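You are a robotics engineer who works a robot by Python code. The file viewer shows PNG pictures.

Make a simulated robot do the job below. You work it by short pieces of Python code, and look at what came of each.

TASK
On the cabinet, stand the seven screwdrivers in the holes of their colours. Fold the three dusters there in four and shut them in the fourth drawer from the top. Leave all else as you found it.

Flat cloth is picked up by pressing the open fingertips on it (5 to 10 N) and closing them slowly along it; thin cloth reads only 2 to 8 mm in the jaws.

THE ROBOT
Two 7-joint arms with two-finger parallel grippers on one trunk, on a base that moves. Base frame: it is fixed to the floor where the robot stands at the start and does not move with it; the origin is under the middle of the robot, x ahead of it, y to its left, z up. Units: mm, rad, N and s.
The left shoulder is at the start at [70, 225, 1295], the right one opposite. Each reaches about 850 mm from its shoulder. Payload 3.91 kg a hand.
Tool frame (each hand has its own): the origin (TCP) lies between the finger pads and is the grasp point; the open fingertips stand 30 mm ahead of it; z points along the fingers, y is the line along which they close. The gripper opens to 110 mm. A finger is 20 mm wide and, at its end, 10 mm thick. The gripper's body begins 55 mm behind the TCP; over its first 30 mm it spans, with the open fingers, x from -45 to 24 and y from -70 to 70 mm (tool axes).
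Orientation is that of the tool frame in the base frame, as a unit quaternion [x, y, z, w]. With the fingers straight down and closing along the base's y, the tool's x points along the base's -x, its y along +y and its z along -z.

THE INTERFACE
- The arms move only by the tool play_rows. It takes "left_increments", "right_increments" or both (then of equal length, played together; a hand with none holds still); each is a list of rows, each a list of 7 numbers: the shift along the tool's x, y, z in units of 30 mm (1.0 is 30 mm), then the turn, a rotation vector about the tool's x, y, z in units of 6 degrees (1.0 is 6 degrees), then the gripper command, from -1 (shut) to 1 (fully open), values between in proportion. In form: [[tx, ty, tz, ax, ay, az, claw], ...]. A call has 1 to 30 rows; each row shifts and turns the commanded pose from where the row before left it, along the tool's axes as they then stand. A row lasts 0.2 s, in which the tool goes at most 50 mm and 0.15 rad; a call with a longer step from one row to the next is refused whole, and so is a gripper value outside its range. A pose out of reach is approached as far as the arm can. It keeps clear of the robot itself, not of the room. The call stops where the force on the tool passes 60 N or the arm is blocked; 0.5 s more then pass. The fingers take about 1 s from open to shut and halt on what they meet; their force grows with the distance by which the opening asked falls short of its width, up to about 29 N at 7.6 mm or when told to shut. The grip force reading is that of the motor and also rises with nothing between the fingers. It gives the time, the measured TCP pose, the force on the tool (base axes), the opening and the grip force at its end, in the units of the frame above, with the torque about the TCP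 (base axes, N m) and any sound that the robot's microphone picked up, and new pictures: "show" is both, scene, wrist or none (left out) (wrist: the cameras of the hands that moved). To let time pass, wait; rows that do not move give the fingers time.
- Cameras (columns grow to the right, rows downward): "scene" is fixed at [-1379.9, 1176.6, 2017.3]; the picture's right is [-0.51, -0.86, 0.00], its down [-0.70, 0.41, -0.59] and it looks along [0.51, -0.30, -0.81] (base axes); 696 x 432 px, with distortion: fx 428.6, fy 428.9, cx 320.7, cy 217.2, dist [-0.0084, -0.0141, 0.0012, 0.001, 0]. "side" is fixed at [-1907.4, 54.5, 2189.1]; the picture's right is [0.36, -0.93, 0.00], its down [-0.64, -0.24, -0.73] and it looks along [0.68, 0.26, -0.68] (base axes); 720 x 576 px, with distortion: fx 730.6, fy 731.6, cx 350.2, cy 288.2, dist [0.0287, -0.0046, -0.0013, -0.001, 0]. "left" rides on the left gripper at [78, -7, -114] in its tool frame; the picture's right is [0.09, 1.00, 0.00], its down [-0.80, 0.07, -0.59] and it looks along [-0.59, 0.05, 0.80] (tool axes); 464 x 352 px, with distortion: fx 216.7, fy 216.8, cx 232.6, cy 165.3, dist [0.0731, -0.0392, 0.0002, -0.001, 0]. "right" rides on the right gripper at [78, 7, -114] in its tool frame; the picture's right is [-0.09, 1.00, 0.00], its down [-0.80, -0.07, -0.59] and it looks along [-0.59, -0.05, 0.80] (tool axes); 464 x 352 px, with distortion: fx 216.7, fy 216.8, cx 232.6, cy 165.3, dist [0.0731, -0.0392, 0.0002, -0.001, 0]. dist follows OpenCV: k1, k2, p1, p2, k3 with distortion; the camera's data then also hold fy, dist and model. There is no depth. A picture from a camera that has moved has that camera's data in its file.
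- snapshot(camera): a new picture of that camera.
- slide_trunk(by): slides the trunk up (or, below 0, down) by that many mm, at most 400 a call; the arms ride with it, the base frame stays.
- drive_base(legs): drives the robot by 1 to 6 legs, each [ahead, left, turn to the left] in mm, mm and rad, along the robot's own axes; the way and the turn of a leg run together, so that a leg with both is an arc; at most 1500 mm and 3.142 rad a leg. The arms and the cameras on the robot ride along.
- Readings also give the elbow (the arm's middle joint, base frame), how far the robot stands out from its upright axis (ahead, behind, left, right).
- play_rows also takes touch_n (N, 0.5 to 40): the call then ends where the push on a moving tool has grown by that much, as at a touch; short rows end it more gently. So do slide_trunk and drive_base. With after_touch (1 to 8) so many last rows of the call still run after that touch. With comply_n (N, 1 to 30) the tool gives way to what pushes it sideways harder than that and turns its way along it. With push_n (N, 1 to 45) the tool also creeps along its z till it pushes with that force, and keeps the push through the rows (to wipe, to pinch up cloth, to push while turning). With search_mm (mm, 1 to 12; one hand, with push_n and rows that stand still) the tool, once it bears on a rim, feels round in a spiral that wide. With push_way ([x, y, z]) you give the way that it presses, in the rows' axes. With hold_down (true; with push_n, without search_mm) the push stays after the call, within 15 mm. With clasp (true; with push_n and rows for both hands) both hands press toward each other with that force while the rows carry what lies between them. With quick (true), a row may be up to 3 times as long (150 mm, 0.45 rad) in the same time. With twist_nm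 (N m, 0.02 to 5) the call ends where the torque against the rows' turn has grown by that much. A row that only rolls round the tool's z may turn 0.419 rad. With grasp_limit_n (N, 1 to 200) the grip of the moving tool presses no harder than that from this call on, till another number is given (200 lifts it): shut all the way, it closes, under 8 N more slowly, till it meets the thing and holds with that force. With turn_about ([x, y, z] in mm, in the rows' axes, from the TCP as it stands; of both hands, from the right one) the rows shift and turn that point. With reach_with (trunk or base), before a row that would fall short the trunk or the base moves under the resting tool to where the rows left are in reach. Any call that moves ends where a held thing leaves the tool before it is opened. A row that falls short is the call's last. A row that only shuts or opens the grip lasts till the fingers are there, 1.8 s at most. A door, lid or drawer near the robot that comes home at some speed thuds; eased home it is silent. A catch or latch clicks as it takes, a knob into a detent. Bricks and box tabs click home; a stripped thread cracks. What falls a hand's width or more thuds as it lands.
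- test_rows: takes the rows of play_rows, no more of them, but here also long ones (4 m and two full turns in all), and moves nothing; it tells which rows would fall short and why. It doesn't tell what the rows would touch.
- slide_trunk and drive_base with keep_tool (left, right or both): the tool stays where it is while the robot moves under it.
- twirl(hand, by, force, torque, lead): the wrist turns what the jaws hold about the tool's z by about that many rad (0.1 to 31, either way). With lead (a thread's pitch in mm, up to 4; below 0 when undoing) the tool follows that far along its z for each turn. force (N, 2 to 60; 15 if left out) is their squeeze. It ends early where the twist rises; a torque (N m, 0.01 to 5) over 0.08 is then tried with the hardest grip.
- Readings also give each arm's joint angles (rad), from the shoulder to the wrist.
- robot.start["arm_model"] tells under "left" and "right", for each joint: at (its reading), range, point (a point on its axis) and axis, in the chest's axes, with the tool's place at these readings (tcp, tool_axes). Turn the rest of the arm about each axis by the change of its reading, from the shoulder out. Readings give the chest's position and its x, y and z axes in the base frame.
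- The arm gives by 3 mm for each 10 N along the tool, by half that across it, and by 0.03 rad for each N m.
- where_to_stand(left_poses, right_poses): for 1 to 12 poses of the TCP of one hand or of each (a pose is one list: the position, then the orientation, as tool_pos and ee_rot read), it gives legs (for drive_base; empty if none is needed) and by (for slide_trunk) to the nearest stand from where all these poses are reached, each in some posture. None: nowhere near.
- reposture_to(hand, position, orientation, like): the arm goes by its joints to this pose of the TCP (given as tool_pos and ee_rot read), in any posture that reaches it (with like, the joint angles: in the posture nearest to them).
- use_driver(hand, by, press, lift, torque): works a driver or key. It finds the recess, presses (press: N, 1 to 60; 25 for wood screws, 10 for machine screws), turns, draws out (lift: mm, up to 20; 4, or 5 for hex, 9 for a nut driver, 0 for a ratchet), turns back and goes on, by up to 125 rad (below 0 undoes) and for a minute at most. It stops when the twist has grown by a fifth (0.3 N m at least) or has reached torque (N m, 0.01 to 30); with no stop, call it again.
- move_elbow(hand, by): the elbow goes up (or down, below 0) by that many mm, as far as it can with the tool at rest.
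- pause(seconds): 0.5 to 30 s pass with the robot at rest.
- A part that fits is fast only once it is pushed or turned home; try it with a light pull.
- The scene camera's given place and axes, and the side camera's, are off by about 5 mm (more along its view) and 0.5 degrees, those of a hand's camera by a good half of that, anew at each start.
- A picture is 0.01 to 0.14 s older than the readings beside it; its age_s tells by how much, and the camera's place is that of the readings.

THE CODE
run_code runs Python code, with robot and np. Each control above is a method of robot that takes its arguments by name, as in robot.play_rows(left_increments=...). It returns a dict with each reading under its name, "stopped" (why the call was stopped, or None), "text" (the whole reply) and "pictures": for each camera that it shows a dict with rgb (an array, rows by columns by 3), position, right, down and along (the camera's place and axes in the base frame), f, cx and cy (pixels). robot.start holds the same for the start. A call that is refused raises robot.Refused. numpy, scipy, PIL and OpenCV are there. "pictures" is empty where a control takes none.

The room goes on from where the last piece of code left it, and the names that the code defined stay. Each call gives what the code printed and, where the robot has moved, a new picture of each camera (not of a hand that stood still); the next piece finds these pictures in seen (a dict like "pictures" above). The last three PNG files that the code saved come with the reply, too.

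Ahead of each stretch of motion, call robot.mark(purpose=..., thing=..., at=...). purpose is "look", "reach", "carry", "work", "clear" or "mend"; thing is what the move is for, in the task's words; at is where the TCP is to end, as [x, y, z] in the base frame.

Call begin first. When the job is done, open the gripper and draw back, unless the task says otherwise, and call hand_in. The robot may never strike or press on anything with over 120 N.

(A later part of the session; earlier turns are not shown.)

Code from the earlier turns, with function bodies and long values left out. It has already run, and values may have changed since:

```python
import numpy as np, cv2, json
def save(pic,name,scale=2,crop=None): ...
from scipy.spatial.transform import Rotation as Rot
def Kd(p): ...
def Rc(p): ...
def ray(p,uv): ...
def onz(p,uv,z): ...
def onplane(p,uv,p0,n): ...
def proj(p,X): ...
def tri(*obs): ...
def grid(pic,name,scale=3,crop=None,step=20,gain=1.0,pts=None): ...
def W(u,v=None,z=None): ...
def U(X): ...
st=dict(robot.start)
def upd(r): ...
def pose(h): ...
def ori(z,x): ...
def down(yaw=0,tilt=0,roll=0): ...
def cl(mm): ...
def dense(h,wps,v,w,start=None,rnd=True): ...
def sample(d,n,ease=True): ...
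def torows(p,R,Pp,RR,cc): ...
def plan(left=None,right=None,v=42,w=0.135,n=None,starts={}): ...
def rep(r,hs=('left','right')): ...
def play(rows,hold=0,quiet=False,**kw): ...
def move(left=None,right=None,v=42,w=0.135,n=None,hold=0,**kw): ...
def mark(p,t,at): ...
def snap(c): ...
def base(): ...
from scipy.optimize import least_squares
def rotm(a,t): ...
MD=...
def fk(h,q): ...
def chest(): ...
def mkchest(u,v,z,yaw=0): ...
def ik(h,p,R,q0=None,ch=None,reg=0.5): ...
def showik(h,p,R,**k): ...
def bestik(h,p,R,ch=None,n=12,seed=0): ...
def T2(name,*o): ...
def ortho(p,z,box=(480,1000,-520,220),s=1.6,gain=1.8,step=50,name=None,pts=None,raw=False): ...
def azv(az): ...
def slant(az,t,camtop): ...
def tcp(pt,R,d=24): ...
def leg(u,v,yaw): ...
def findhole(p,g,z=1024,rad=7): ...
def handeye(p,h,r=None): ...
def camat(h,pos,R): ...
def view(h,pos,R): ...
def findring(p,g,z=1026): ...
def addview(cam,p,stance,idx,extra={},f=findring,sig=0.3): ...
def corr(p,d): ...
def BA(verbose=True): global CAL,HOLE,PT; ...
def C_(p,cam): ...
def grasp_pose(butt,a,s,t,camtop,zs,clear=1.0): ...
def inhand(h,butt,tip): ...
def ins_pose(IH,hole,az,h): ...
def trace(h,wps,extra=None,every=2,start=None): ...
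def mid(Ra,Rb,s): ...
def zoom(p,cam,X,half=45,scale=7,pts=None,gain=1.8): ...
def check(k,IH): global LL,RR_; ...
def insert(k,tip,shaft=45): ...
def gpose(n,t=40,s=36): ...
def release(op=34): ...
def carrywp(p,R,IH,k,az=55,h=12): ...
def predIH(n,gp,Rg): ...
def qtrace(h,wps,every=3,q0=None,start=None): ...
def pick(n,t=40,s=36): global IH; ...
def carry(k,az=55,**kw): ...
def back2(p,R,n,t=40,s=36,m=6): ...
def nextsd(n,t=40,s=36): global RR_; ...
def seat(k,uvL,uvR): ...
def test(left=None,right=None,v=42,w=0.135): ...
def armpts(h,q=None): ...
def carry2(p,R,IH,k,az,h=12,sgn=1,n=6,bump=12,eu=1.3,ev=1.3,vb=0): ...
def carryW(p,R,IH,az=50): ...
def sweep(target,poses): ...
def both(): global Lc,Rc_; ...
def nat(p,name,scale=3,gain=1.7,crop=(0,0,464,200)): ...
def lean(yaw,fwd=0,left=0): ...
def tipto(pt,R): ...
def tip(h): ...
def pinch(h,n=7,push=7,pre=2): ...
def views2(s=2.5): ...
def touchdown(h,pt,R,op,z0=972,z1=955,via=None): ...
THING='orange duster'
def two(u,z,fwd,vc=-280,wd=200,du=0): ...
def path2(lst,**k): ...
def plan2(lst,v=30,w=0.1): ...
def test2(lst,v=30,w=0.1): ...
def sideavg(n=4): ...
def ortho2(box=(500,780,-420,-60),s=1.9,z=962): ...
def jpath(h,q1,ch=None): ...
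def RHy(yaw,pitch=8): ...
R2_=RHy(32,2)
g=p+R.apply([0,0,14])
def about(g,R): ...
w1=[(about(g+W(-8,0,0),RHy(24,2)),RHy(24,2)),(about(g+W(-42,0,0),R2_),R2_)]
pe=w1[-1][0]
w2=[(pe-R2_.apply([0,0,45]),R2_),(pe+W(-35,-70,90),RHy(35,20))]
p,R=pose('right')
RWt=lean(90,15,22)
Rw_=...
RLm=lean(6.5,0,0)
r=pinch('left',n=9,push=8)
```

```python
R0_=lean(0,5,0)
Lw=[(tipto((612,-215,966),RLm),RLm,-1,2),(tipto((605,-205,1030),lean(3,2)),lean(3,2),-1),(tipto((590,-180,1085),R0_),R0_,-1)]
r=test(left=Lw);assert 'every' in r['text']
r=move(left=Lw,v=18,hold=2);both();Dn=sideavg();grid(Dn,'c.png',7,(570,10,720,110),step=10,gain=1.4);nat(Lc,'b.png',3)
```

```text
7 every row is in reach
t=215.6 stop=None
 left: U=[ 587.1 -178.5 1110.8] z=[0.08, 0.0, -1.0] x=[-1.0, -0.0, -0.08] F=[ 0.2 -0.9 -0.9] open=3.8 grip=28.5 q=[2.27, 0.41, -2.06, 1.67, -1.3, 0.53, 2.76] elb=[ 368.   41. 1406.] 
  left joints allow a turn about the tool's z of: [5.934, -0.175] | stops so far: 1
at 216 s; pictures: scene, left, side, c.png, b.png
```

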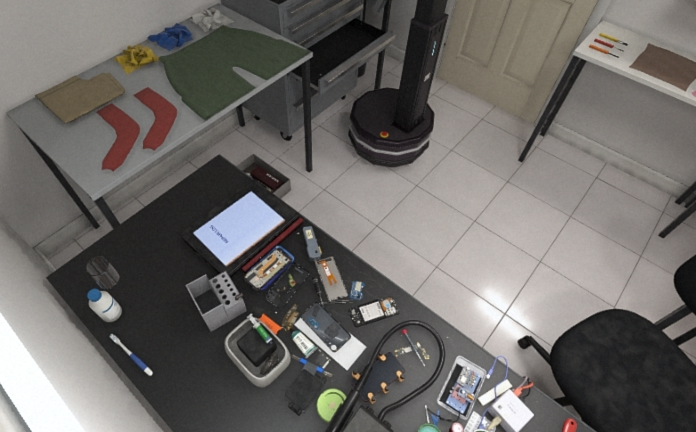

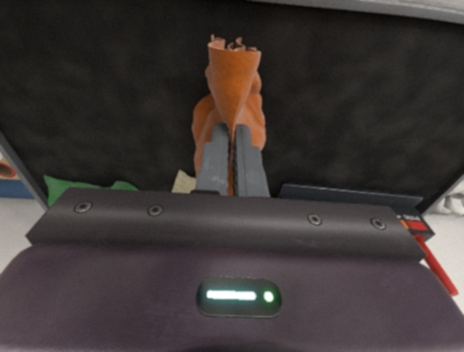

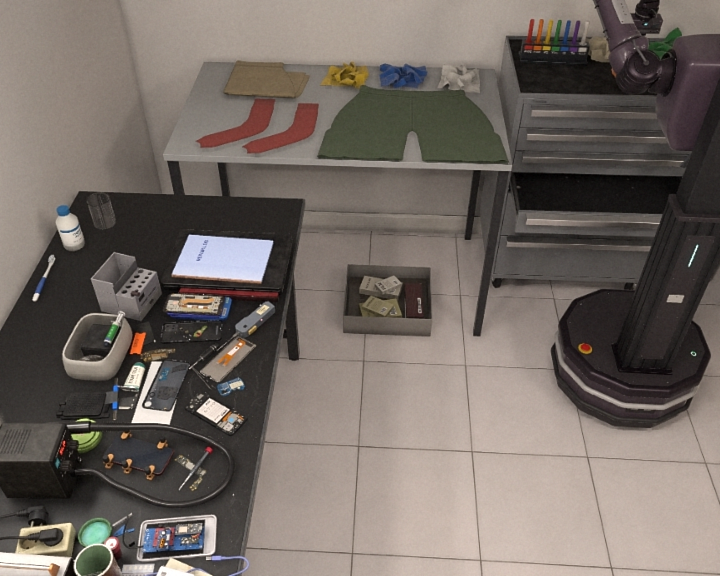

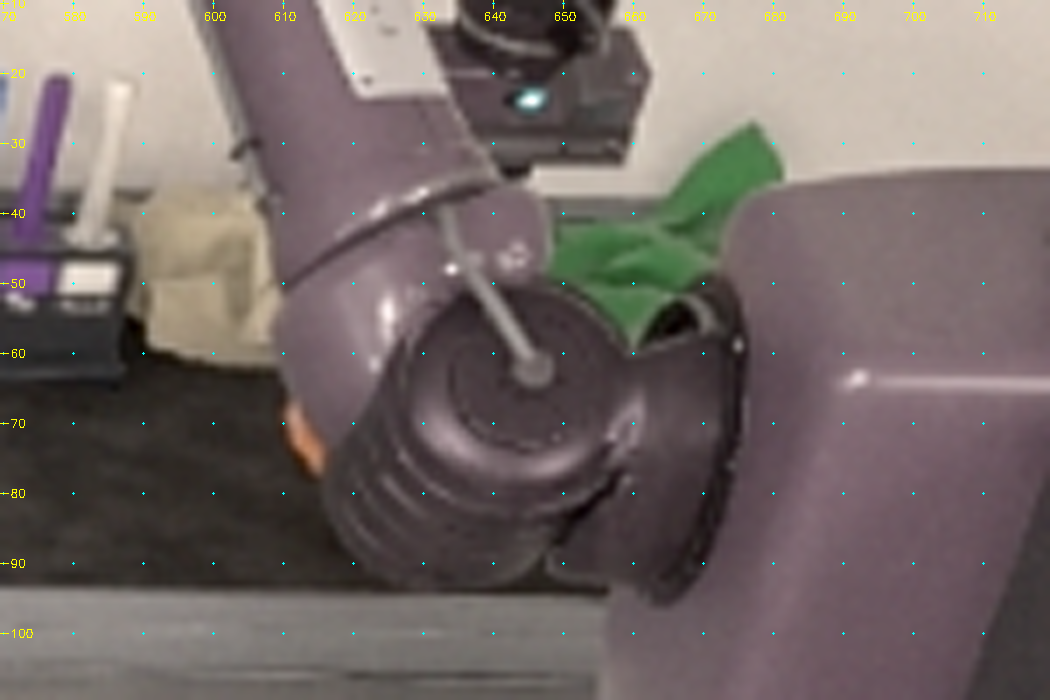

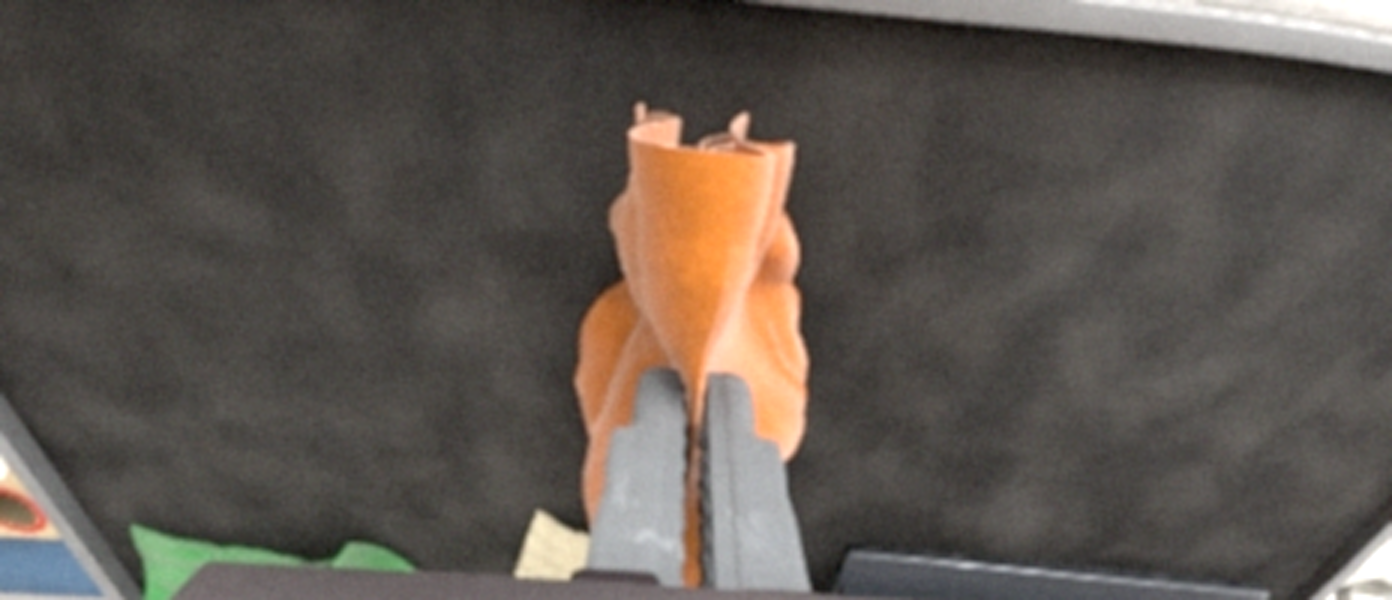

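```python
def dpose(v,z,ln,u=388,yaw=0,fwd=0):
    R=lean(yaw,fwd,ln);return (tipto((u,v,z),R),R)
down1=[dpose(-60,1090,0,500,0,3),dpose(20,1060,0,400),dpose(50,930,10),dpose(65,790,25),dpose(75,725,33)]
lay1=[dpose(45,672,35),dpose(15,630,35),dpose(-12,600,35)]
trace('left',down1);test(left=down1+lay1)
```

```text
0 tcp [ 575. -162. 1112.] low [ 567. -182. 1081.] umax 615 vmax -92
2 tcp [ 525.  -96. 1117.] low [ 517. -116. 1087.] umax 567 vmax -26
4 tcp [ 470.  -37. 1111.] low [ 461.  -57. 1081.] umax 512 vmax 33
6 tcp [ 407.   14. 1092.] low [ 397.   -6. 1062.] umax 452 vmax 84
8 tcp [ 393.   34. 1018.] low [403.  17. 986.] umax 438 vmax 98
10 tcp [388.  46. 936.] low [398.  33. 903.] umax 433 vmax 103
12 tcp [388.  50. 853.] low [398.  43. 818.] umax 433 vmax 96
14 tcp [388.  57. 771.] low [398.  55. 735.] umax 433 vmax 89
15 tcp [388.  59. 750.] low [398.  58. 714.] umax 433 vmax 92
20 left hand would fall short: row 7, 8 (row 7: joint 3, 5 at its end (1 is at the shoulder); short by 10.0 mm and 0.0 rad; another posture of the arm reaches the last pose; with reach_with the robot looks for a place from which the rows are in reach)
at 218 s; pictures: scene, side
```

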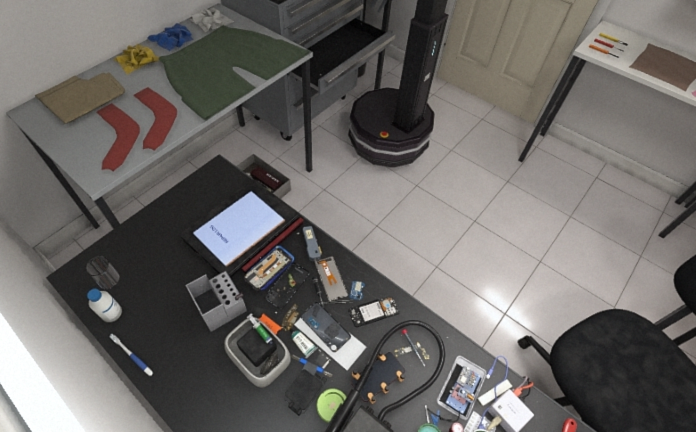

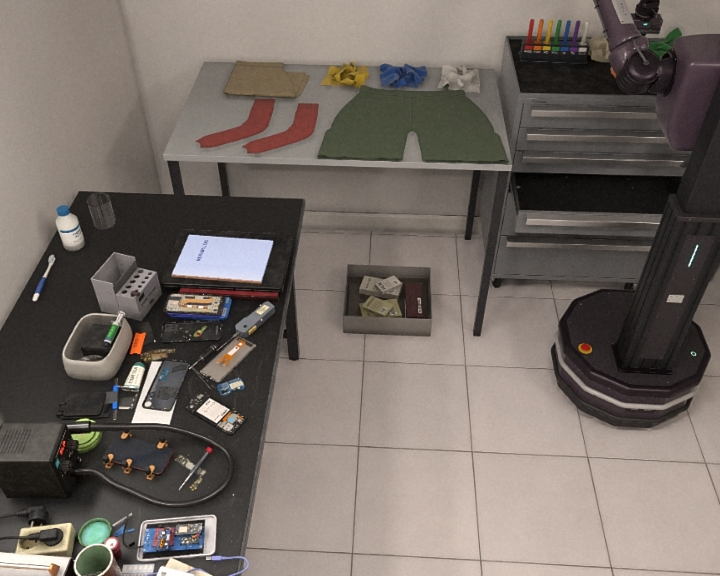

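```python
for v1,ln,fw in[(60,0,0),(60,-10,0),(20,-12,0),(20,0,10),(60,-8,10),(-60,0,8),(-60,-10,0)]:
    d=[dpose((v1-178)/2,1090,ln/2,500,0,fw/2+2),dpose(v1,1060,ln,405,0,fw),dpose((v1+65)/2,930,5,390,0,fw/2),dpose(65,790,25),dpose(75,725,33)]
    print(v1,ln,fw,end=' ');test(left=d+lay1)
```

```text
60 0 0 21 left hand would fall short: row 7, 8 (row 7: joint 3, 5 at its end (1 is at the shoulder); short by 11.0 mm and 0.0 rad; another posture of the arm reaches the last pose; with reach_with the robot looks for a place from which the rows are in reach)
60 -10 0 21 left hand would fall short: row 7, 8 (row 7: joint 3, 5 at its end (1 is at the shoulder); short by 18.0 mm and 0.017 rad; another posture of the arm reaches the last pose; with reach_with the robot looks for a place from which the rows are in reach)
20 -12 0 20 left hand would fall short: row 7, 8 (row 7: joint 3, 5 at its end (1 is at the shoulder); short by 22.0 mm and 0.017 rad; another posture of the arm reaches the last pose; with reach_with the robot looks for a place from which the rows are in reach)
20 0 10 20 left hand would fall short: row 7, 8 (row 7: joint 1, 3, 5 at its end (1 is at the shoulder); short by 18.0 mm and 0.0 rad; another posture of the arm reaches the last pose; with reach_with the robot looks for a place from which the rows are in reach)
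60 -8 10 21 left hand would fall short: row 7, 8 (row 7: joint 1, 3, 5 at its end (1 is at the shoulder); short by 23.0 mm and 0.017 rad; another posture of the arm reaches the last pose; with reach_with the robot looks for a place from which the rows are in reach)
-60 0 8 19 left hand would fall short: row 6 (row 6: joint 4, 5 at its end (1 is at the shoulder); short by 4.0 mm and 0.0 rad; another posture of the arm reaches the last pose; with reach_with the robot looks for a place from which the rows are in reach)
-60 -10 0 19 every row is in reach
at 218 s; pictures: scene, side
```

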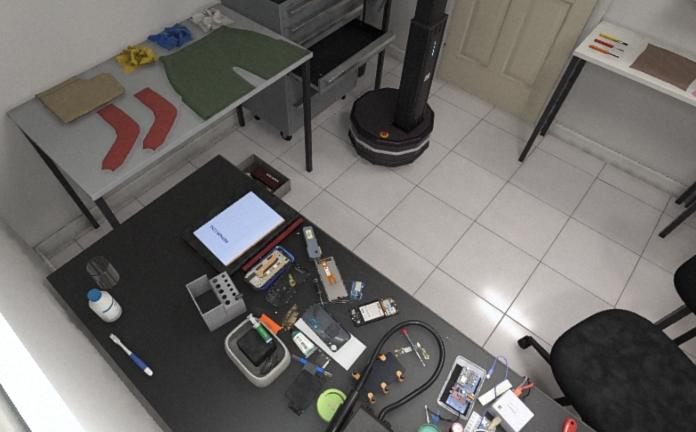

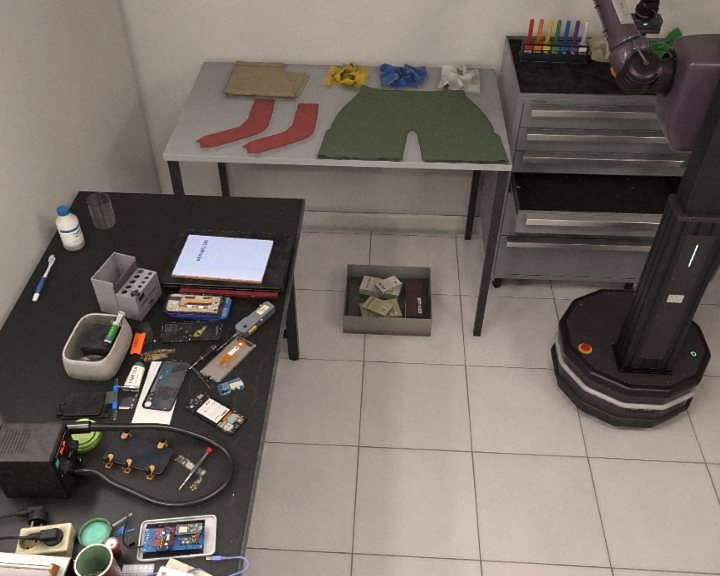

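```python
down1=[dpose(-140,1090,-4,500,0,2),dpose(-100,1060,-8,405),dpose(-30,920,5,390),dpose(50,790,25),dpose(72,730,33)]
r=test(left=down1+lay1);assert 'every' in r['text']
mark('carry',THING,lay1[-1][0])
r=move(left=down1,v=36,hold=2);views2();Dn=sideavg();grid(Dn,'c.png',6,(500,130,660,240),step=10,gain=1.6)
```

```text
19 every row is in reach
t=222.4 stop=None
 left: U=[390.7  56.  753.8] z=[0.01, 0.54, -0.84] x=[-1.0, 0.01, -0.0] F=[-1.7  0.6  1.4] open=3.4 grip=29.0 q=[1.41, 0.7, -2.36, 1.87, -1.31, -0.57, 2.9] elb=[ 381.  119. 1181.] 
  left joints allow a turn about the tool's z of: [5.934, -0.175] | stops so far: 1
at 223 s; pictures: scene, left, side, b.png, c.png
```

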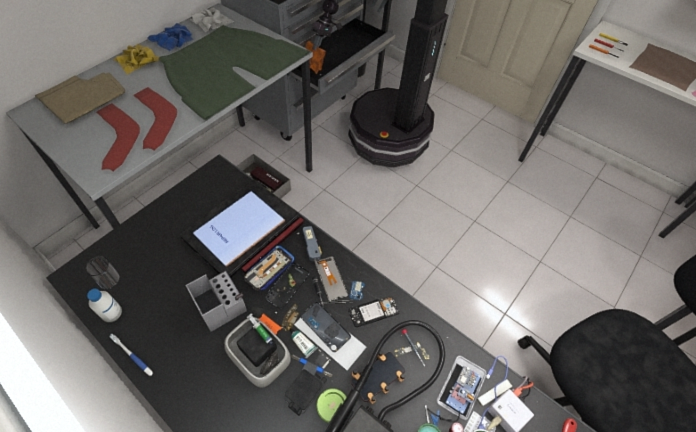

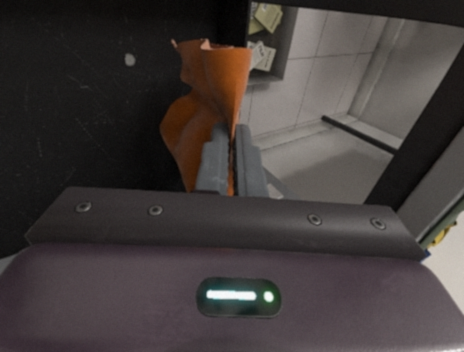

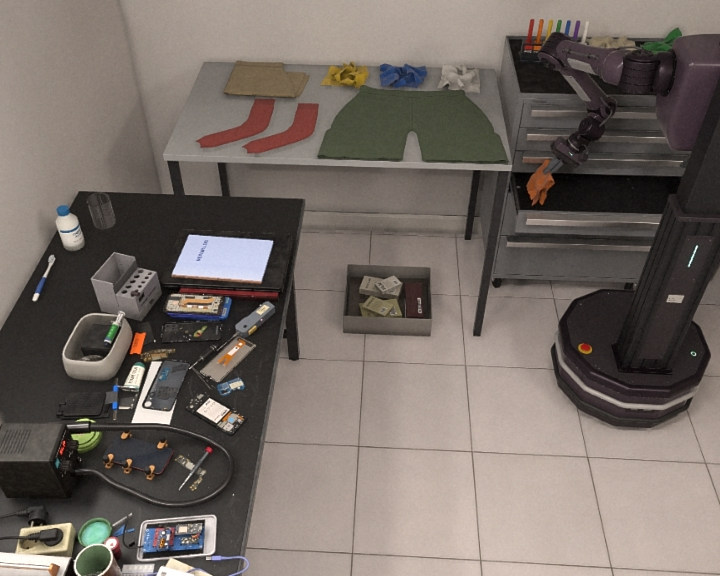

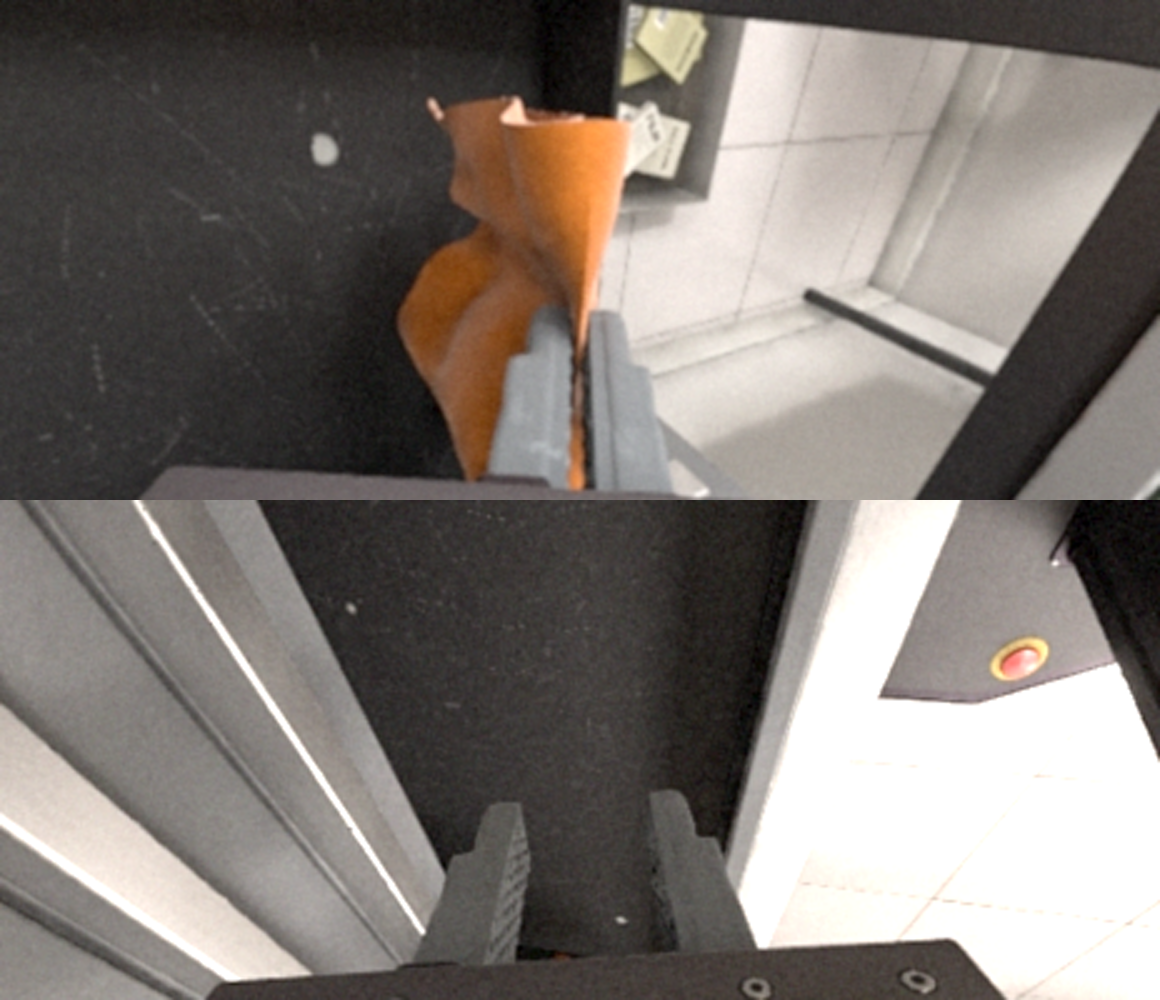

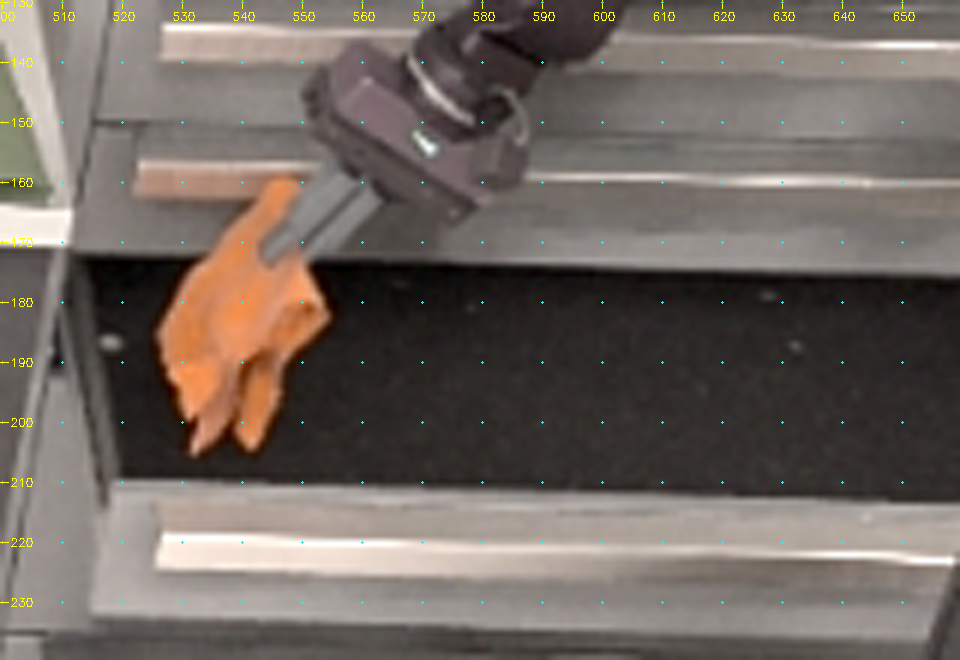

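```python
T2('speck',(Lc,(129.5,60)),(Rc_,(248.5,168)))
for z in(630,640,650): print(z,U(onz(Lc,(250,5),z)),U(onz(Lc,(246,40),z)),U(onz(Dn,(517.5,209),z)),U(onz(Dn,(510.5,175),z)))
for z in(575,585): print(z,U(onz(Lc,(217,10),z)))
T2('flare',(Lc,(160,127)),(Dn,(554.5,182.5)));T2('Rfront',(Lc,(172,40)),(Dn,(542,205)))
grid(Lc,'a.png',5,(140,0,330,130),step=10,gain=3)
print('leg',U(onplane(Lc,(380,12),W(0,225,0),W(0,1,0))),U(onplane(Lc,(440,24),W(0,225,0),W(0,1,0))))
```

```text
speck [374.7  43.7 568.1] [1.1 1.1]
630 [317.3 150.1 630. ] [346.2 149.8 630. ] [318.2 154.3 630. ] [530.  159.4 630. ]
640 [317.1 142.6 640. ] [344.7 142.4 640. ] [304.6 157.2 640. ] [515.  162.3 640. ]
650 [316.9 135.2 650. ] [343.1 134.9 650. ] [290.9 160.2 650. ] [500.  165.2 650. ]
575 [325.6 145.3 575. ]
585 [325.2 139.6 585. ]
flare [388.7  29.6 700.2] [0.8 0.8]
Rfront [345.5  67.1 632.7] [1.6 1.6]
leg [312.5 225.  716.5] [315.3 225.  764.1]
at 223 s; pictures: a.png
```

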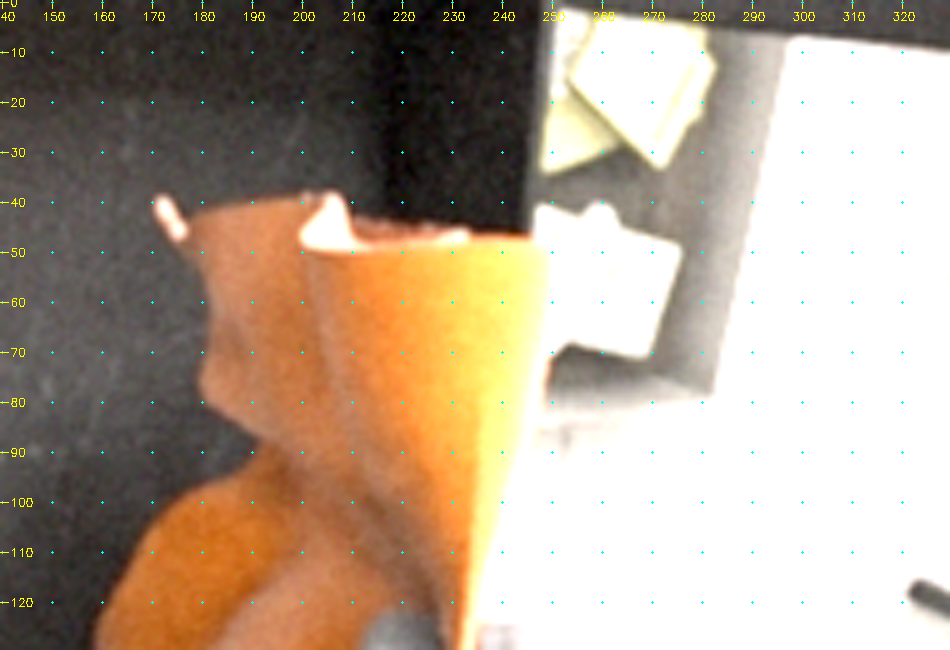

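```python
ZF=568.
sw=[dpose(150,745,33),dpose(192,735,33),dpose(196,690,35),dpose(150,665,35),dpose(90,640,35),dpose(30,605,35)]
dr=[dpose(-60,588,32),dpose(-165,584,28)]
trace('left',sw+dr);r=test(left=sw+dr,v=25)
```

```text
0 tcp [390.  75. 758.] low [380.  75. 722.] umax 435 vmax 108
2 tcp [388. 152. 766.] low [398. 151. 730.] umax 433 vmax 185
4 tcp [388. 172. 711.] low [398. 173. 675.] umax 433 vmax 205
6 tcp [388. 101. 676.] low [398. 102. 640.] umax 433 vmax 135
8 tcp [388.  32. 641.] low [398.  33. 605.] umax 433 vmax 65
10 tcp [388. -43. 620.] low [398. -43. 583.] umax 433 vmax -9
12 tcp [ 388. -120.  612.] low [ 398. -122.  576.] umax 433 vmax -88
14 tcp [ 388. -179.  610.] low [ 398. -183.  575.] umax 433 vmax -143
23 every row is in reach
at 223 s; pictures: scene, side
```

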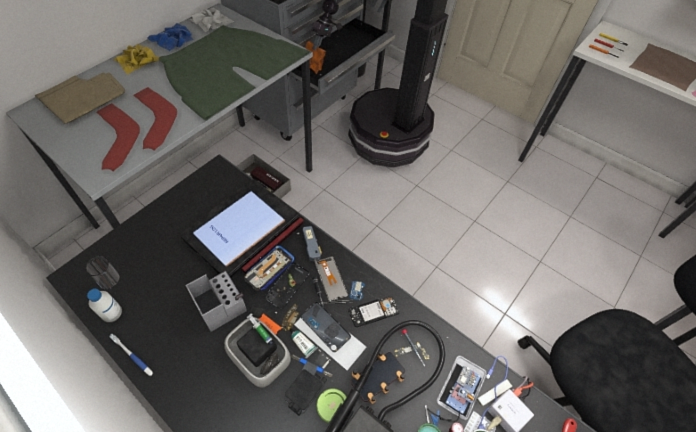

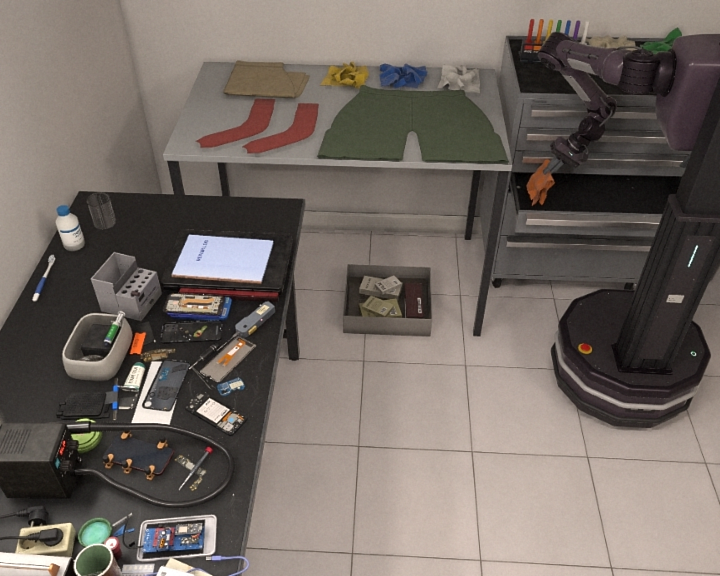

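```python
mark('carry',THING,dr[-1][0])
r=move(left=sw+[dpose(-40,592,33)],v=24,hold=1);views2();Dn=sideavg();grid(Dn,'c.png',6,(500,130,660,240),step=10,gain=1.6)
```

```text
t=225.1 stop=stopped in row 9 (left hand): the arm was blocked; the commanded pose is now the measured one
 left: U=[387.8 173.  716.6] z=[0.0, 0.57, -0.82] x=[-1.0, 0.0, 0.0] F=[-1.7  1.   2.2] open=3.4 grip=29.1 q=[1.18, 1.06, -2.14, 1.68, -1.09, -0.77, 2.34] elb=[ 293.  191. 1160.] 
  left joints allow a turn about the tool's z of: [5.411, -0.698] | the left forearm leant on something, up to 43 N | stops so far: 2 | stopped in row 9 (left hand): the arm was blocked; the commanded pose is now the measured one
at 226 s; pictures: scene, left, side, b.png, c.png
```

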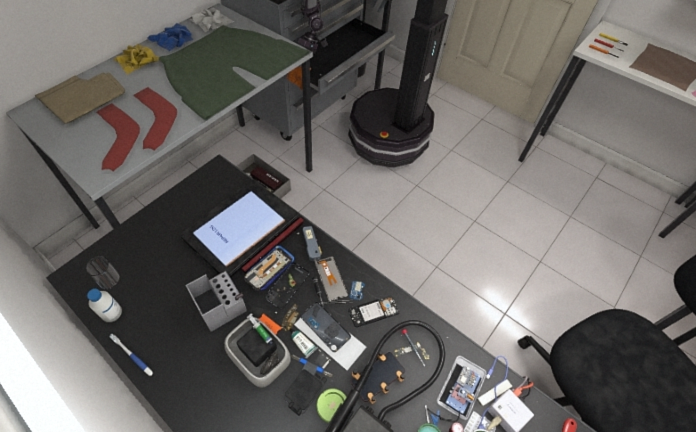

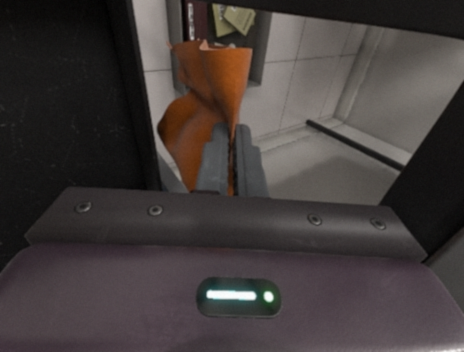

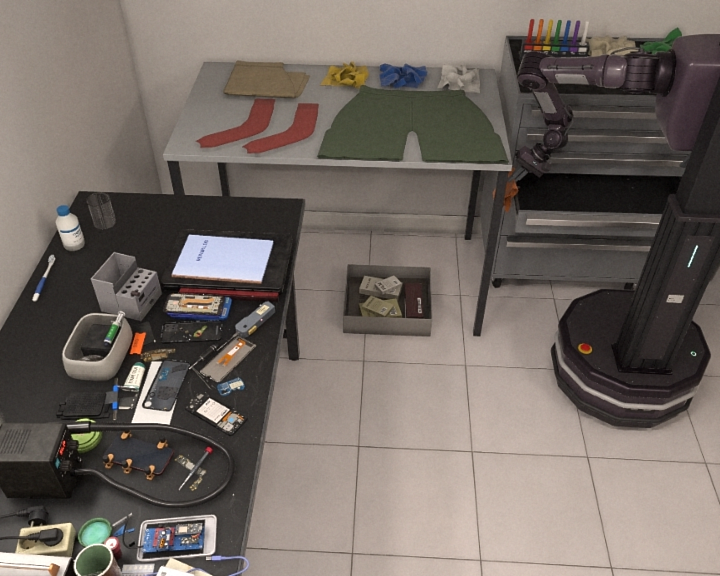

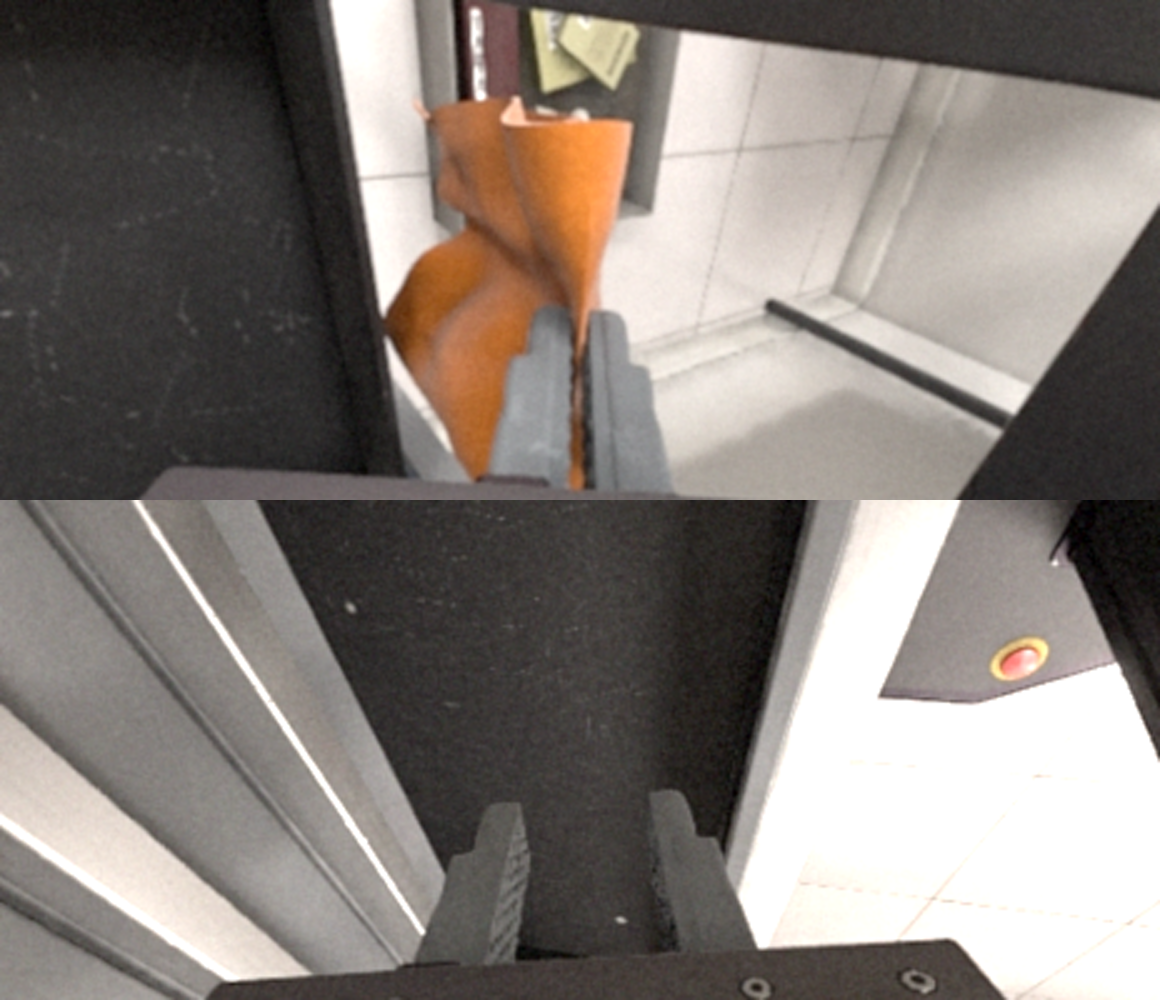

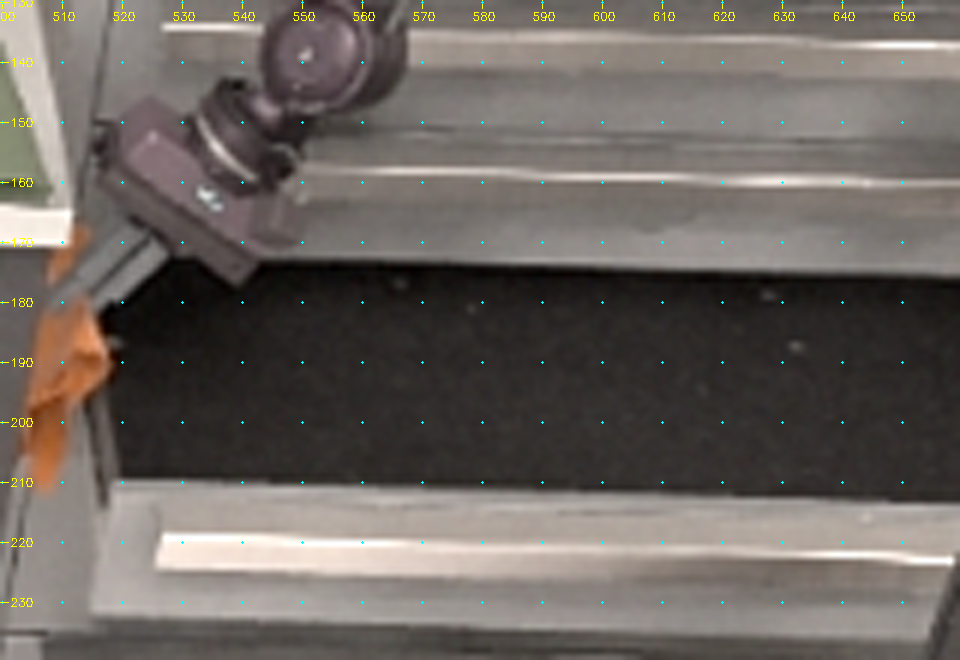

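```python
def joints(h,q=None):
    c,C=chest();a,b,jp,ax=fk(h,st[h+'_joint angles'] if q is None else q);return U(jp@C.T+c),U(ax@C.T)
jp,ax=joints('left');print(jp.round(),'\n',np.round(ax,2).tolist())
print(joints('left',np.array([1.41,0.7,-2.36,1.87,-1.31,-0.57,2.9]))[0].round())
print(r['text'])
Sn=snap('scene');grid(Sn,'a.png',7,(260,0,400,110),step=10,gain=1.7);grid(Dn,'c.png',7,(490,40,640,190),step=10,gain=1.5)
```

```text
[[ 148. -132. 1232.]
 [ 148.  -62. 1232.]
 [ 189.   17. 1215.]
 [ 293.  191. 1160.]
 [ 422.   63.  939.]
 [ 386.   63.  873.]
 [ 386.   95.  828.]] 
 [[-0.0, -1.0, 0.0], [0.38, -0.0, 0.92], [-0.45, -0.87, 0.19], [-0.76, 0.27, -0.6], [-0.5, -0.82, 0.27], [-0.72, 0.57, 0.4], [-0.0, -0.57, 0.82]]
[[ 148. -132. 1232.]
 [ 148.  -62. 1232.]
 [ 216.   -4. 1221.]
 [ 381.  120. 1179.]
 [ 425.  -72.  972.]
 [ 386.  -46.  914.]
 [ 386.  -16.  867.]]
time_s: 225.1
left_tool_pos: [320.3, 278.8, 716.6]
left_ee_rot: [-0.139, 0.943, 0.297, -0.044]
left_ft_force: [-1.9, 0.5, 2.2]
left_moment: [-0.2, -0.44, -0.27]
left_opening: 3.4
left_grip_force: 29.1
left_joint angles: [1.18, 1.058, -2.145, 1.681, -1.091, -0.768, 2.339]
left_elbow: [224.0, 268.0, 1160.0]
right_tool_pos: [433.5, -265.0, 813.0]
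right_ee_rot: [0.801, -0.559, -0.075, -0.202]
right_ft_force: [1.7, 0.5, -0.3]
right_moment: [-0.04, 0.12, -0.15]
right_opening: 36.1
right_grip_force: 0.0
right_joint angles: [0.086, 1.031, -0.932, 2.34, -0.742, -0.808, 0.403]
right_elbow: [387.0, -678.0, 1066.0]
left joints allow a turn about the tool's z of: [5.411, -0.698]
the left forearm leant on something, up to 43 N
trunk travel left (down, up): [-727.0, 213.0]
robot x, y, heading: [155.3, -254.2, 0.295]
stands out: [410.0, 260.0, 560.0, 550.0]
chest position: [159.7, -250.6, 1231.9]
chest axes: [[0.9568, 0.2908, -0.0025], [-0.2908, 0.9568, -0.0007], [0.0022, 0.0014, 1.0]]
stops so far: 2
stopped in row 9 (left hand): the arm was blocked; the commanded pose is now the measured one
at 226 s; pictures: a.png, c.png
```

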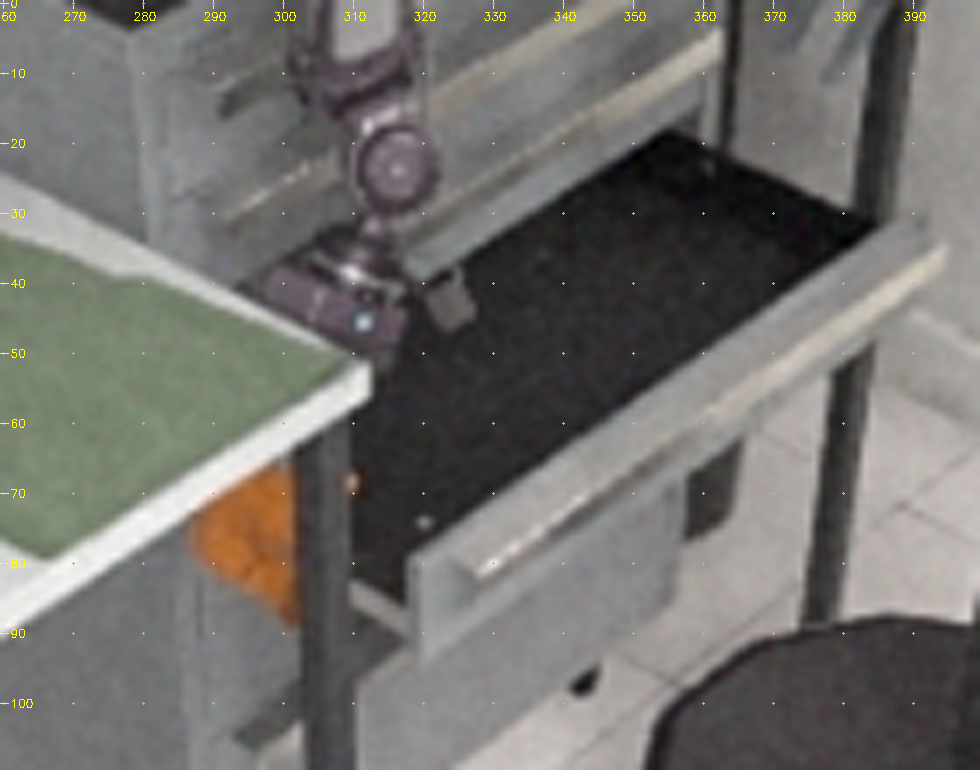

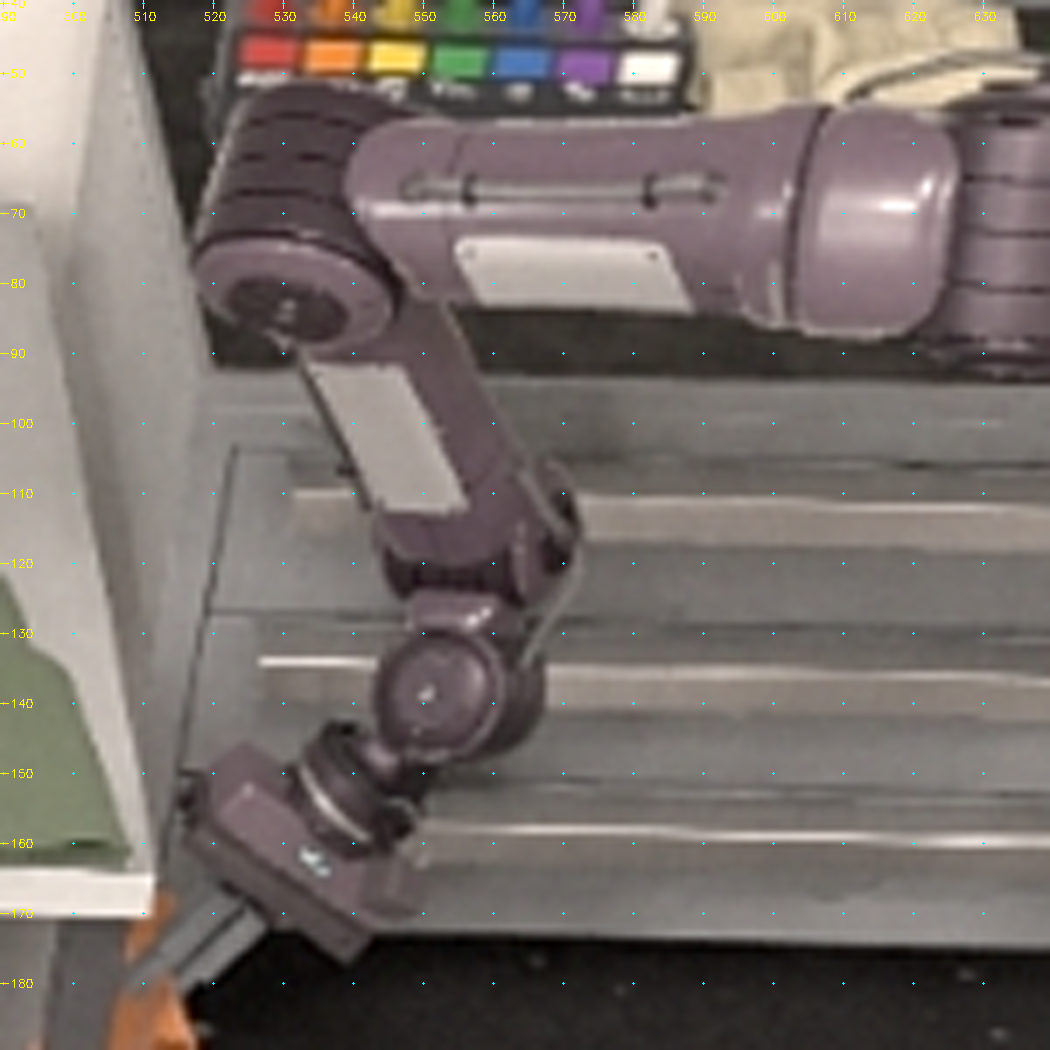

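```python
def swivel(h,p,R,q0,dz):
    c,C=chest();pc=C.T@(p-c);Rcx=C.T@R.as_matrix();z0=fk(h,q0)[2][3][2];m=MD[h]
    def f(q):
        a,b,jp,_=fk(h,q);return np.r_[a-pc,200*Rot.from_matrix(Rcx.T@b).as_rotvec(),0.3*(jp[3][2]-z0-dz)]
    s=least_squares(f,np.clip(q0,m['rng'][:,0]+.011,m['rng'][:,1]-.011),bounds=(m['rng'][:,0]+.01,m['rng'][:,1]-.01));return s.x,np.linalg.norm(s.fun[:6])
ql=np.array(st['left_joint angles']);q=ql
for dz in(-30,-30,-30,-30,-30,-30):
    q,e=swivel('left',*pose('left'),q,dz);jp,_=joints('left',q);print(np.round(q,2).tolist(),round(e,1),'elb',jp[3].round(),'j5',jp[4].round())
for w in [sw[3],sw[5],dr[0],dr[1]]:
    q=showik('left',*w,q0=q);print('   j5',joints('left',q)[0][4].round())
```

```text
[0.8, 1.14, -1.63, 1.66, -1.16, -0.91, 2.17] 0.0 elb [ 250.  202. 1130.] j5 [421.  77. 938.]
[0.36, 1.13, -1.07, 1.65, -1.19, -1.04, 2.0] 0.0 elb [ 208.  202. 1100.] j5 [414.  91. 937.]
[0.01, 1.04, -0.61, 1.66, -1.16, -1.18, 1.77] 0.0 elb [ 166.  191. 1070.] j5 [402. 104. 934.]
[-0.27, 0.89, -0.23, 1.7, -0.92, -1.33, 1.35] 0.0 elb [ 115.  168. 1040.] j5 [372. 112. 928.]
[-0.45, 0.67, -0.15, 1.77, 0.26, -1.4, 0.16] 0.0 elb [  62.  123. 1011.] j5 [315.  67. 890.]
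[-0.38, 0.52, -0.19, 1.71, 0.89, -1.34, -0.51] 0.0 elb [ 68.  83. 981.] j5 [324.  25. 866.]
left [-0.31, 0.55, -0.4, 1.64, 0.93, -1.35, -0.36] err 0.0 margin 0.52 elb [ 87.  88. 979.] wr [388.  24. 845.]
   j5 [320.  -7. 843.]
left [-0.04, 0.47, -0.91, 1.4, 0.98, -1.44, -0.04] err 0.0 margin 0.47 elb [149.  60. 957.] wr [388. -96. 785.]
   j5 [ 314. -105.  792.]
left [0.06, 0.33, -1.06, 1.3, 0.94, -1.49, 0.11] err 0.0 margin 0.50 elb [174.  19. 943.] wr [ 388. -177.  775.]
   j5 [ 314. -173.  784.]
left [0.13, 0.13, -1.16, 1.16, 0.91, -1.52, 0.22] err 0.0 margin 0.47 elb [194. -42. 935.] wr [ 388. -268.  778.]
   j5 [ 315. -256.  789.]
at 226 s; pictures: none, as the robot has not moved
```

```python
mark('mend',THING,pose('left')[0])
r=upd(robot.move_elbow(hand='left',by=-150));rep(r,['left']);print(joints('left')[0].round())
test(left=sw[3:]+dr,v=24)
```

```text
t=229.4 stop=None
 left: U=[387.3 173.2 717.1] z=[0.0, 0.57, -0.82] x=[-1.0, 0.0, -0.0] F=[-2.6 -0.3  1.2] open=3.4 grip=29.1 q=[-0.33, 0.85, -0.17, 1.73, -0.8, -1.36, 1.21] elb=[ 100.  161. 1035.] 
  left hand out of reach, approached as far as the arm can: row 1 | stops so far: 2
[[ 146. -132. 1232.]
 [ 147.  -62. 1232.]
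 [ 127.    5. 1175.]
 [ 100.  160. 1035.]
 [ 359.  111.  925.]
 [ 385.   64.  873.]
 [ 385.   95.  828.]]
17 every row is in reach
at 229 s; pictures: scene, side
```

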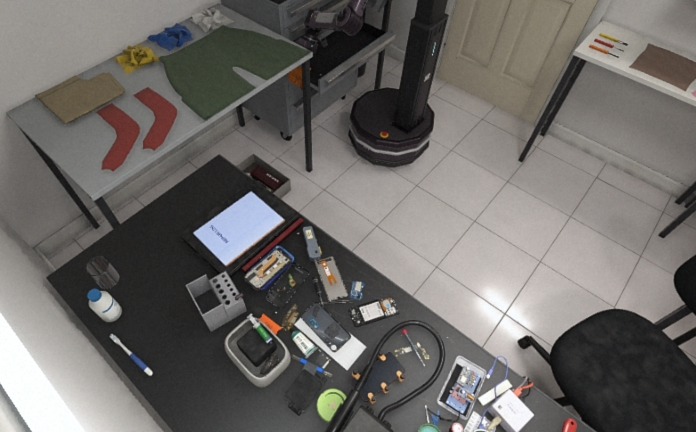

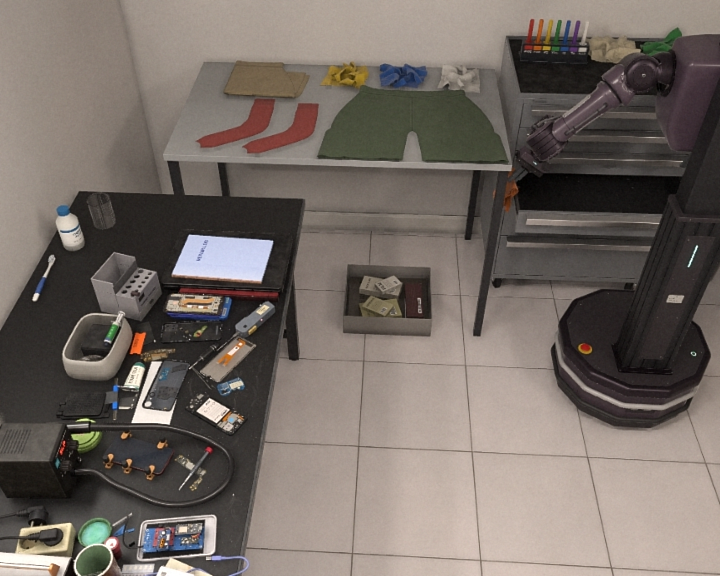

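```python
mark('carry',THING,dr[-1][0])
r=move(left=[dpose(150,665,35),dpose(90,640,35),dpose(40,610,35)],v=22);print(joints('left')[0][3:6].round())
views2();Dn=sideavg();grid(Dn,'c.png',6,(500,130,660,240),step=10,gain=1.6)
```

```text
t=231.7 stop=None
 left: U=[388.4  22.2 634. ] z=[0.0, 0.57, -0.82] x=[-1.0, 0.0, -0.0] F=[-1.8  0.1  2.1] open=3.4 grip=29.3 q=[0.02, 0.65, -0.8, 1.52, -0.48, -1.48, 1.27] elb=[165. 109. 985.] 
  left joints allow a turn about the tool's z of: [5.934, -4.014] | stops so far: 2
[[165. 108. 985.]
 [364. -33. 836.]
 [386. -87. 790.]]
at 232 s; pictures: scene, left, side, b.png, c.png
```

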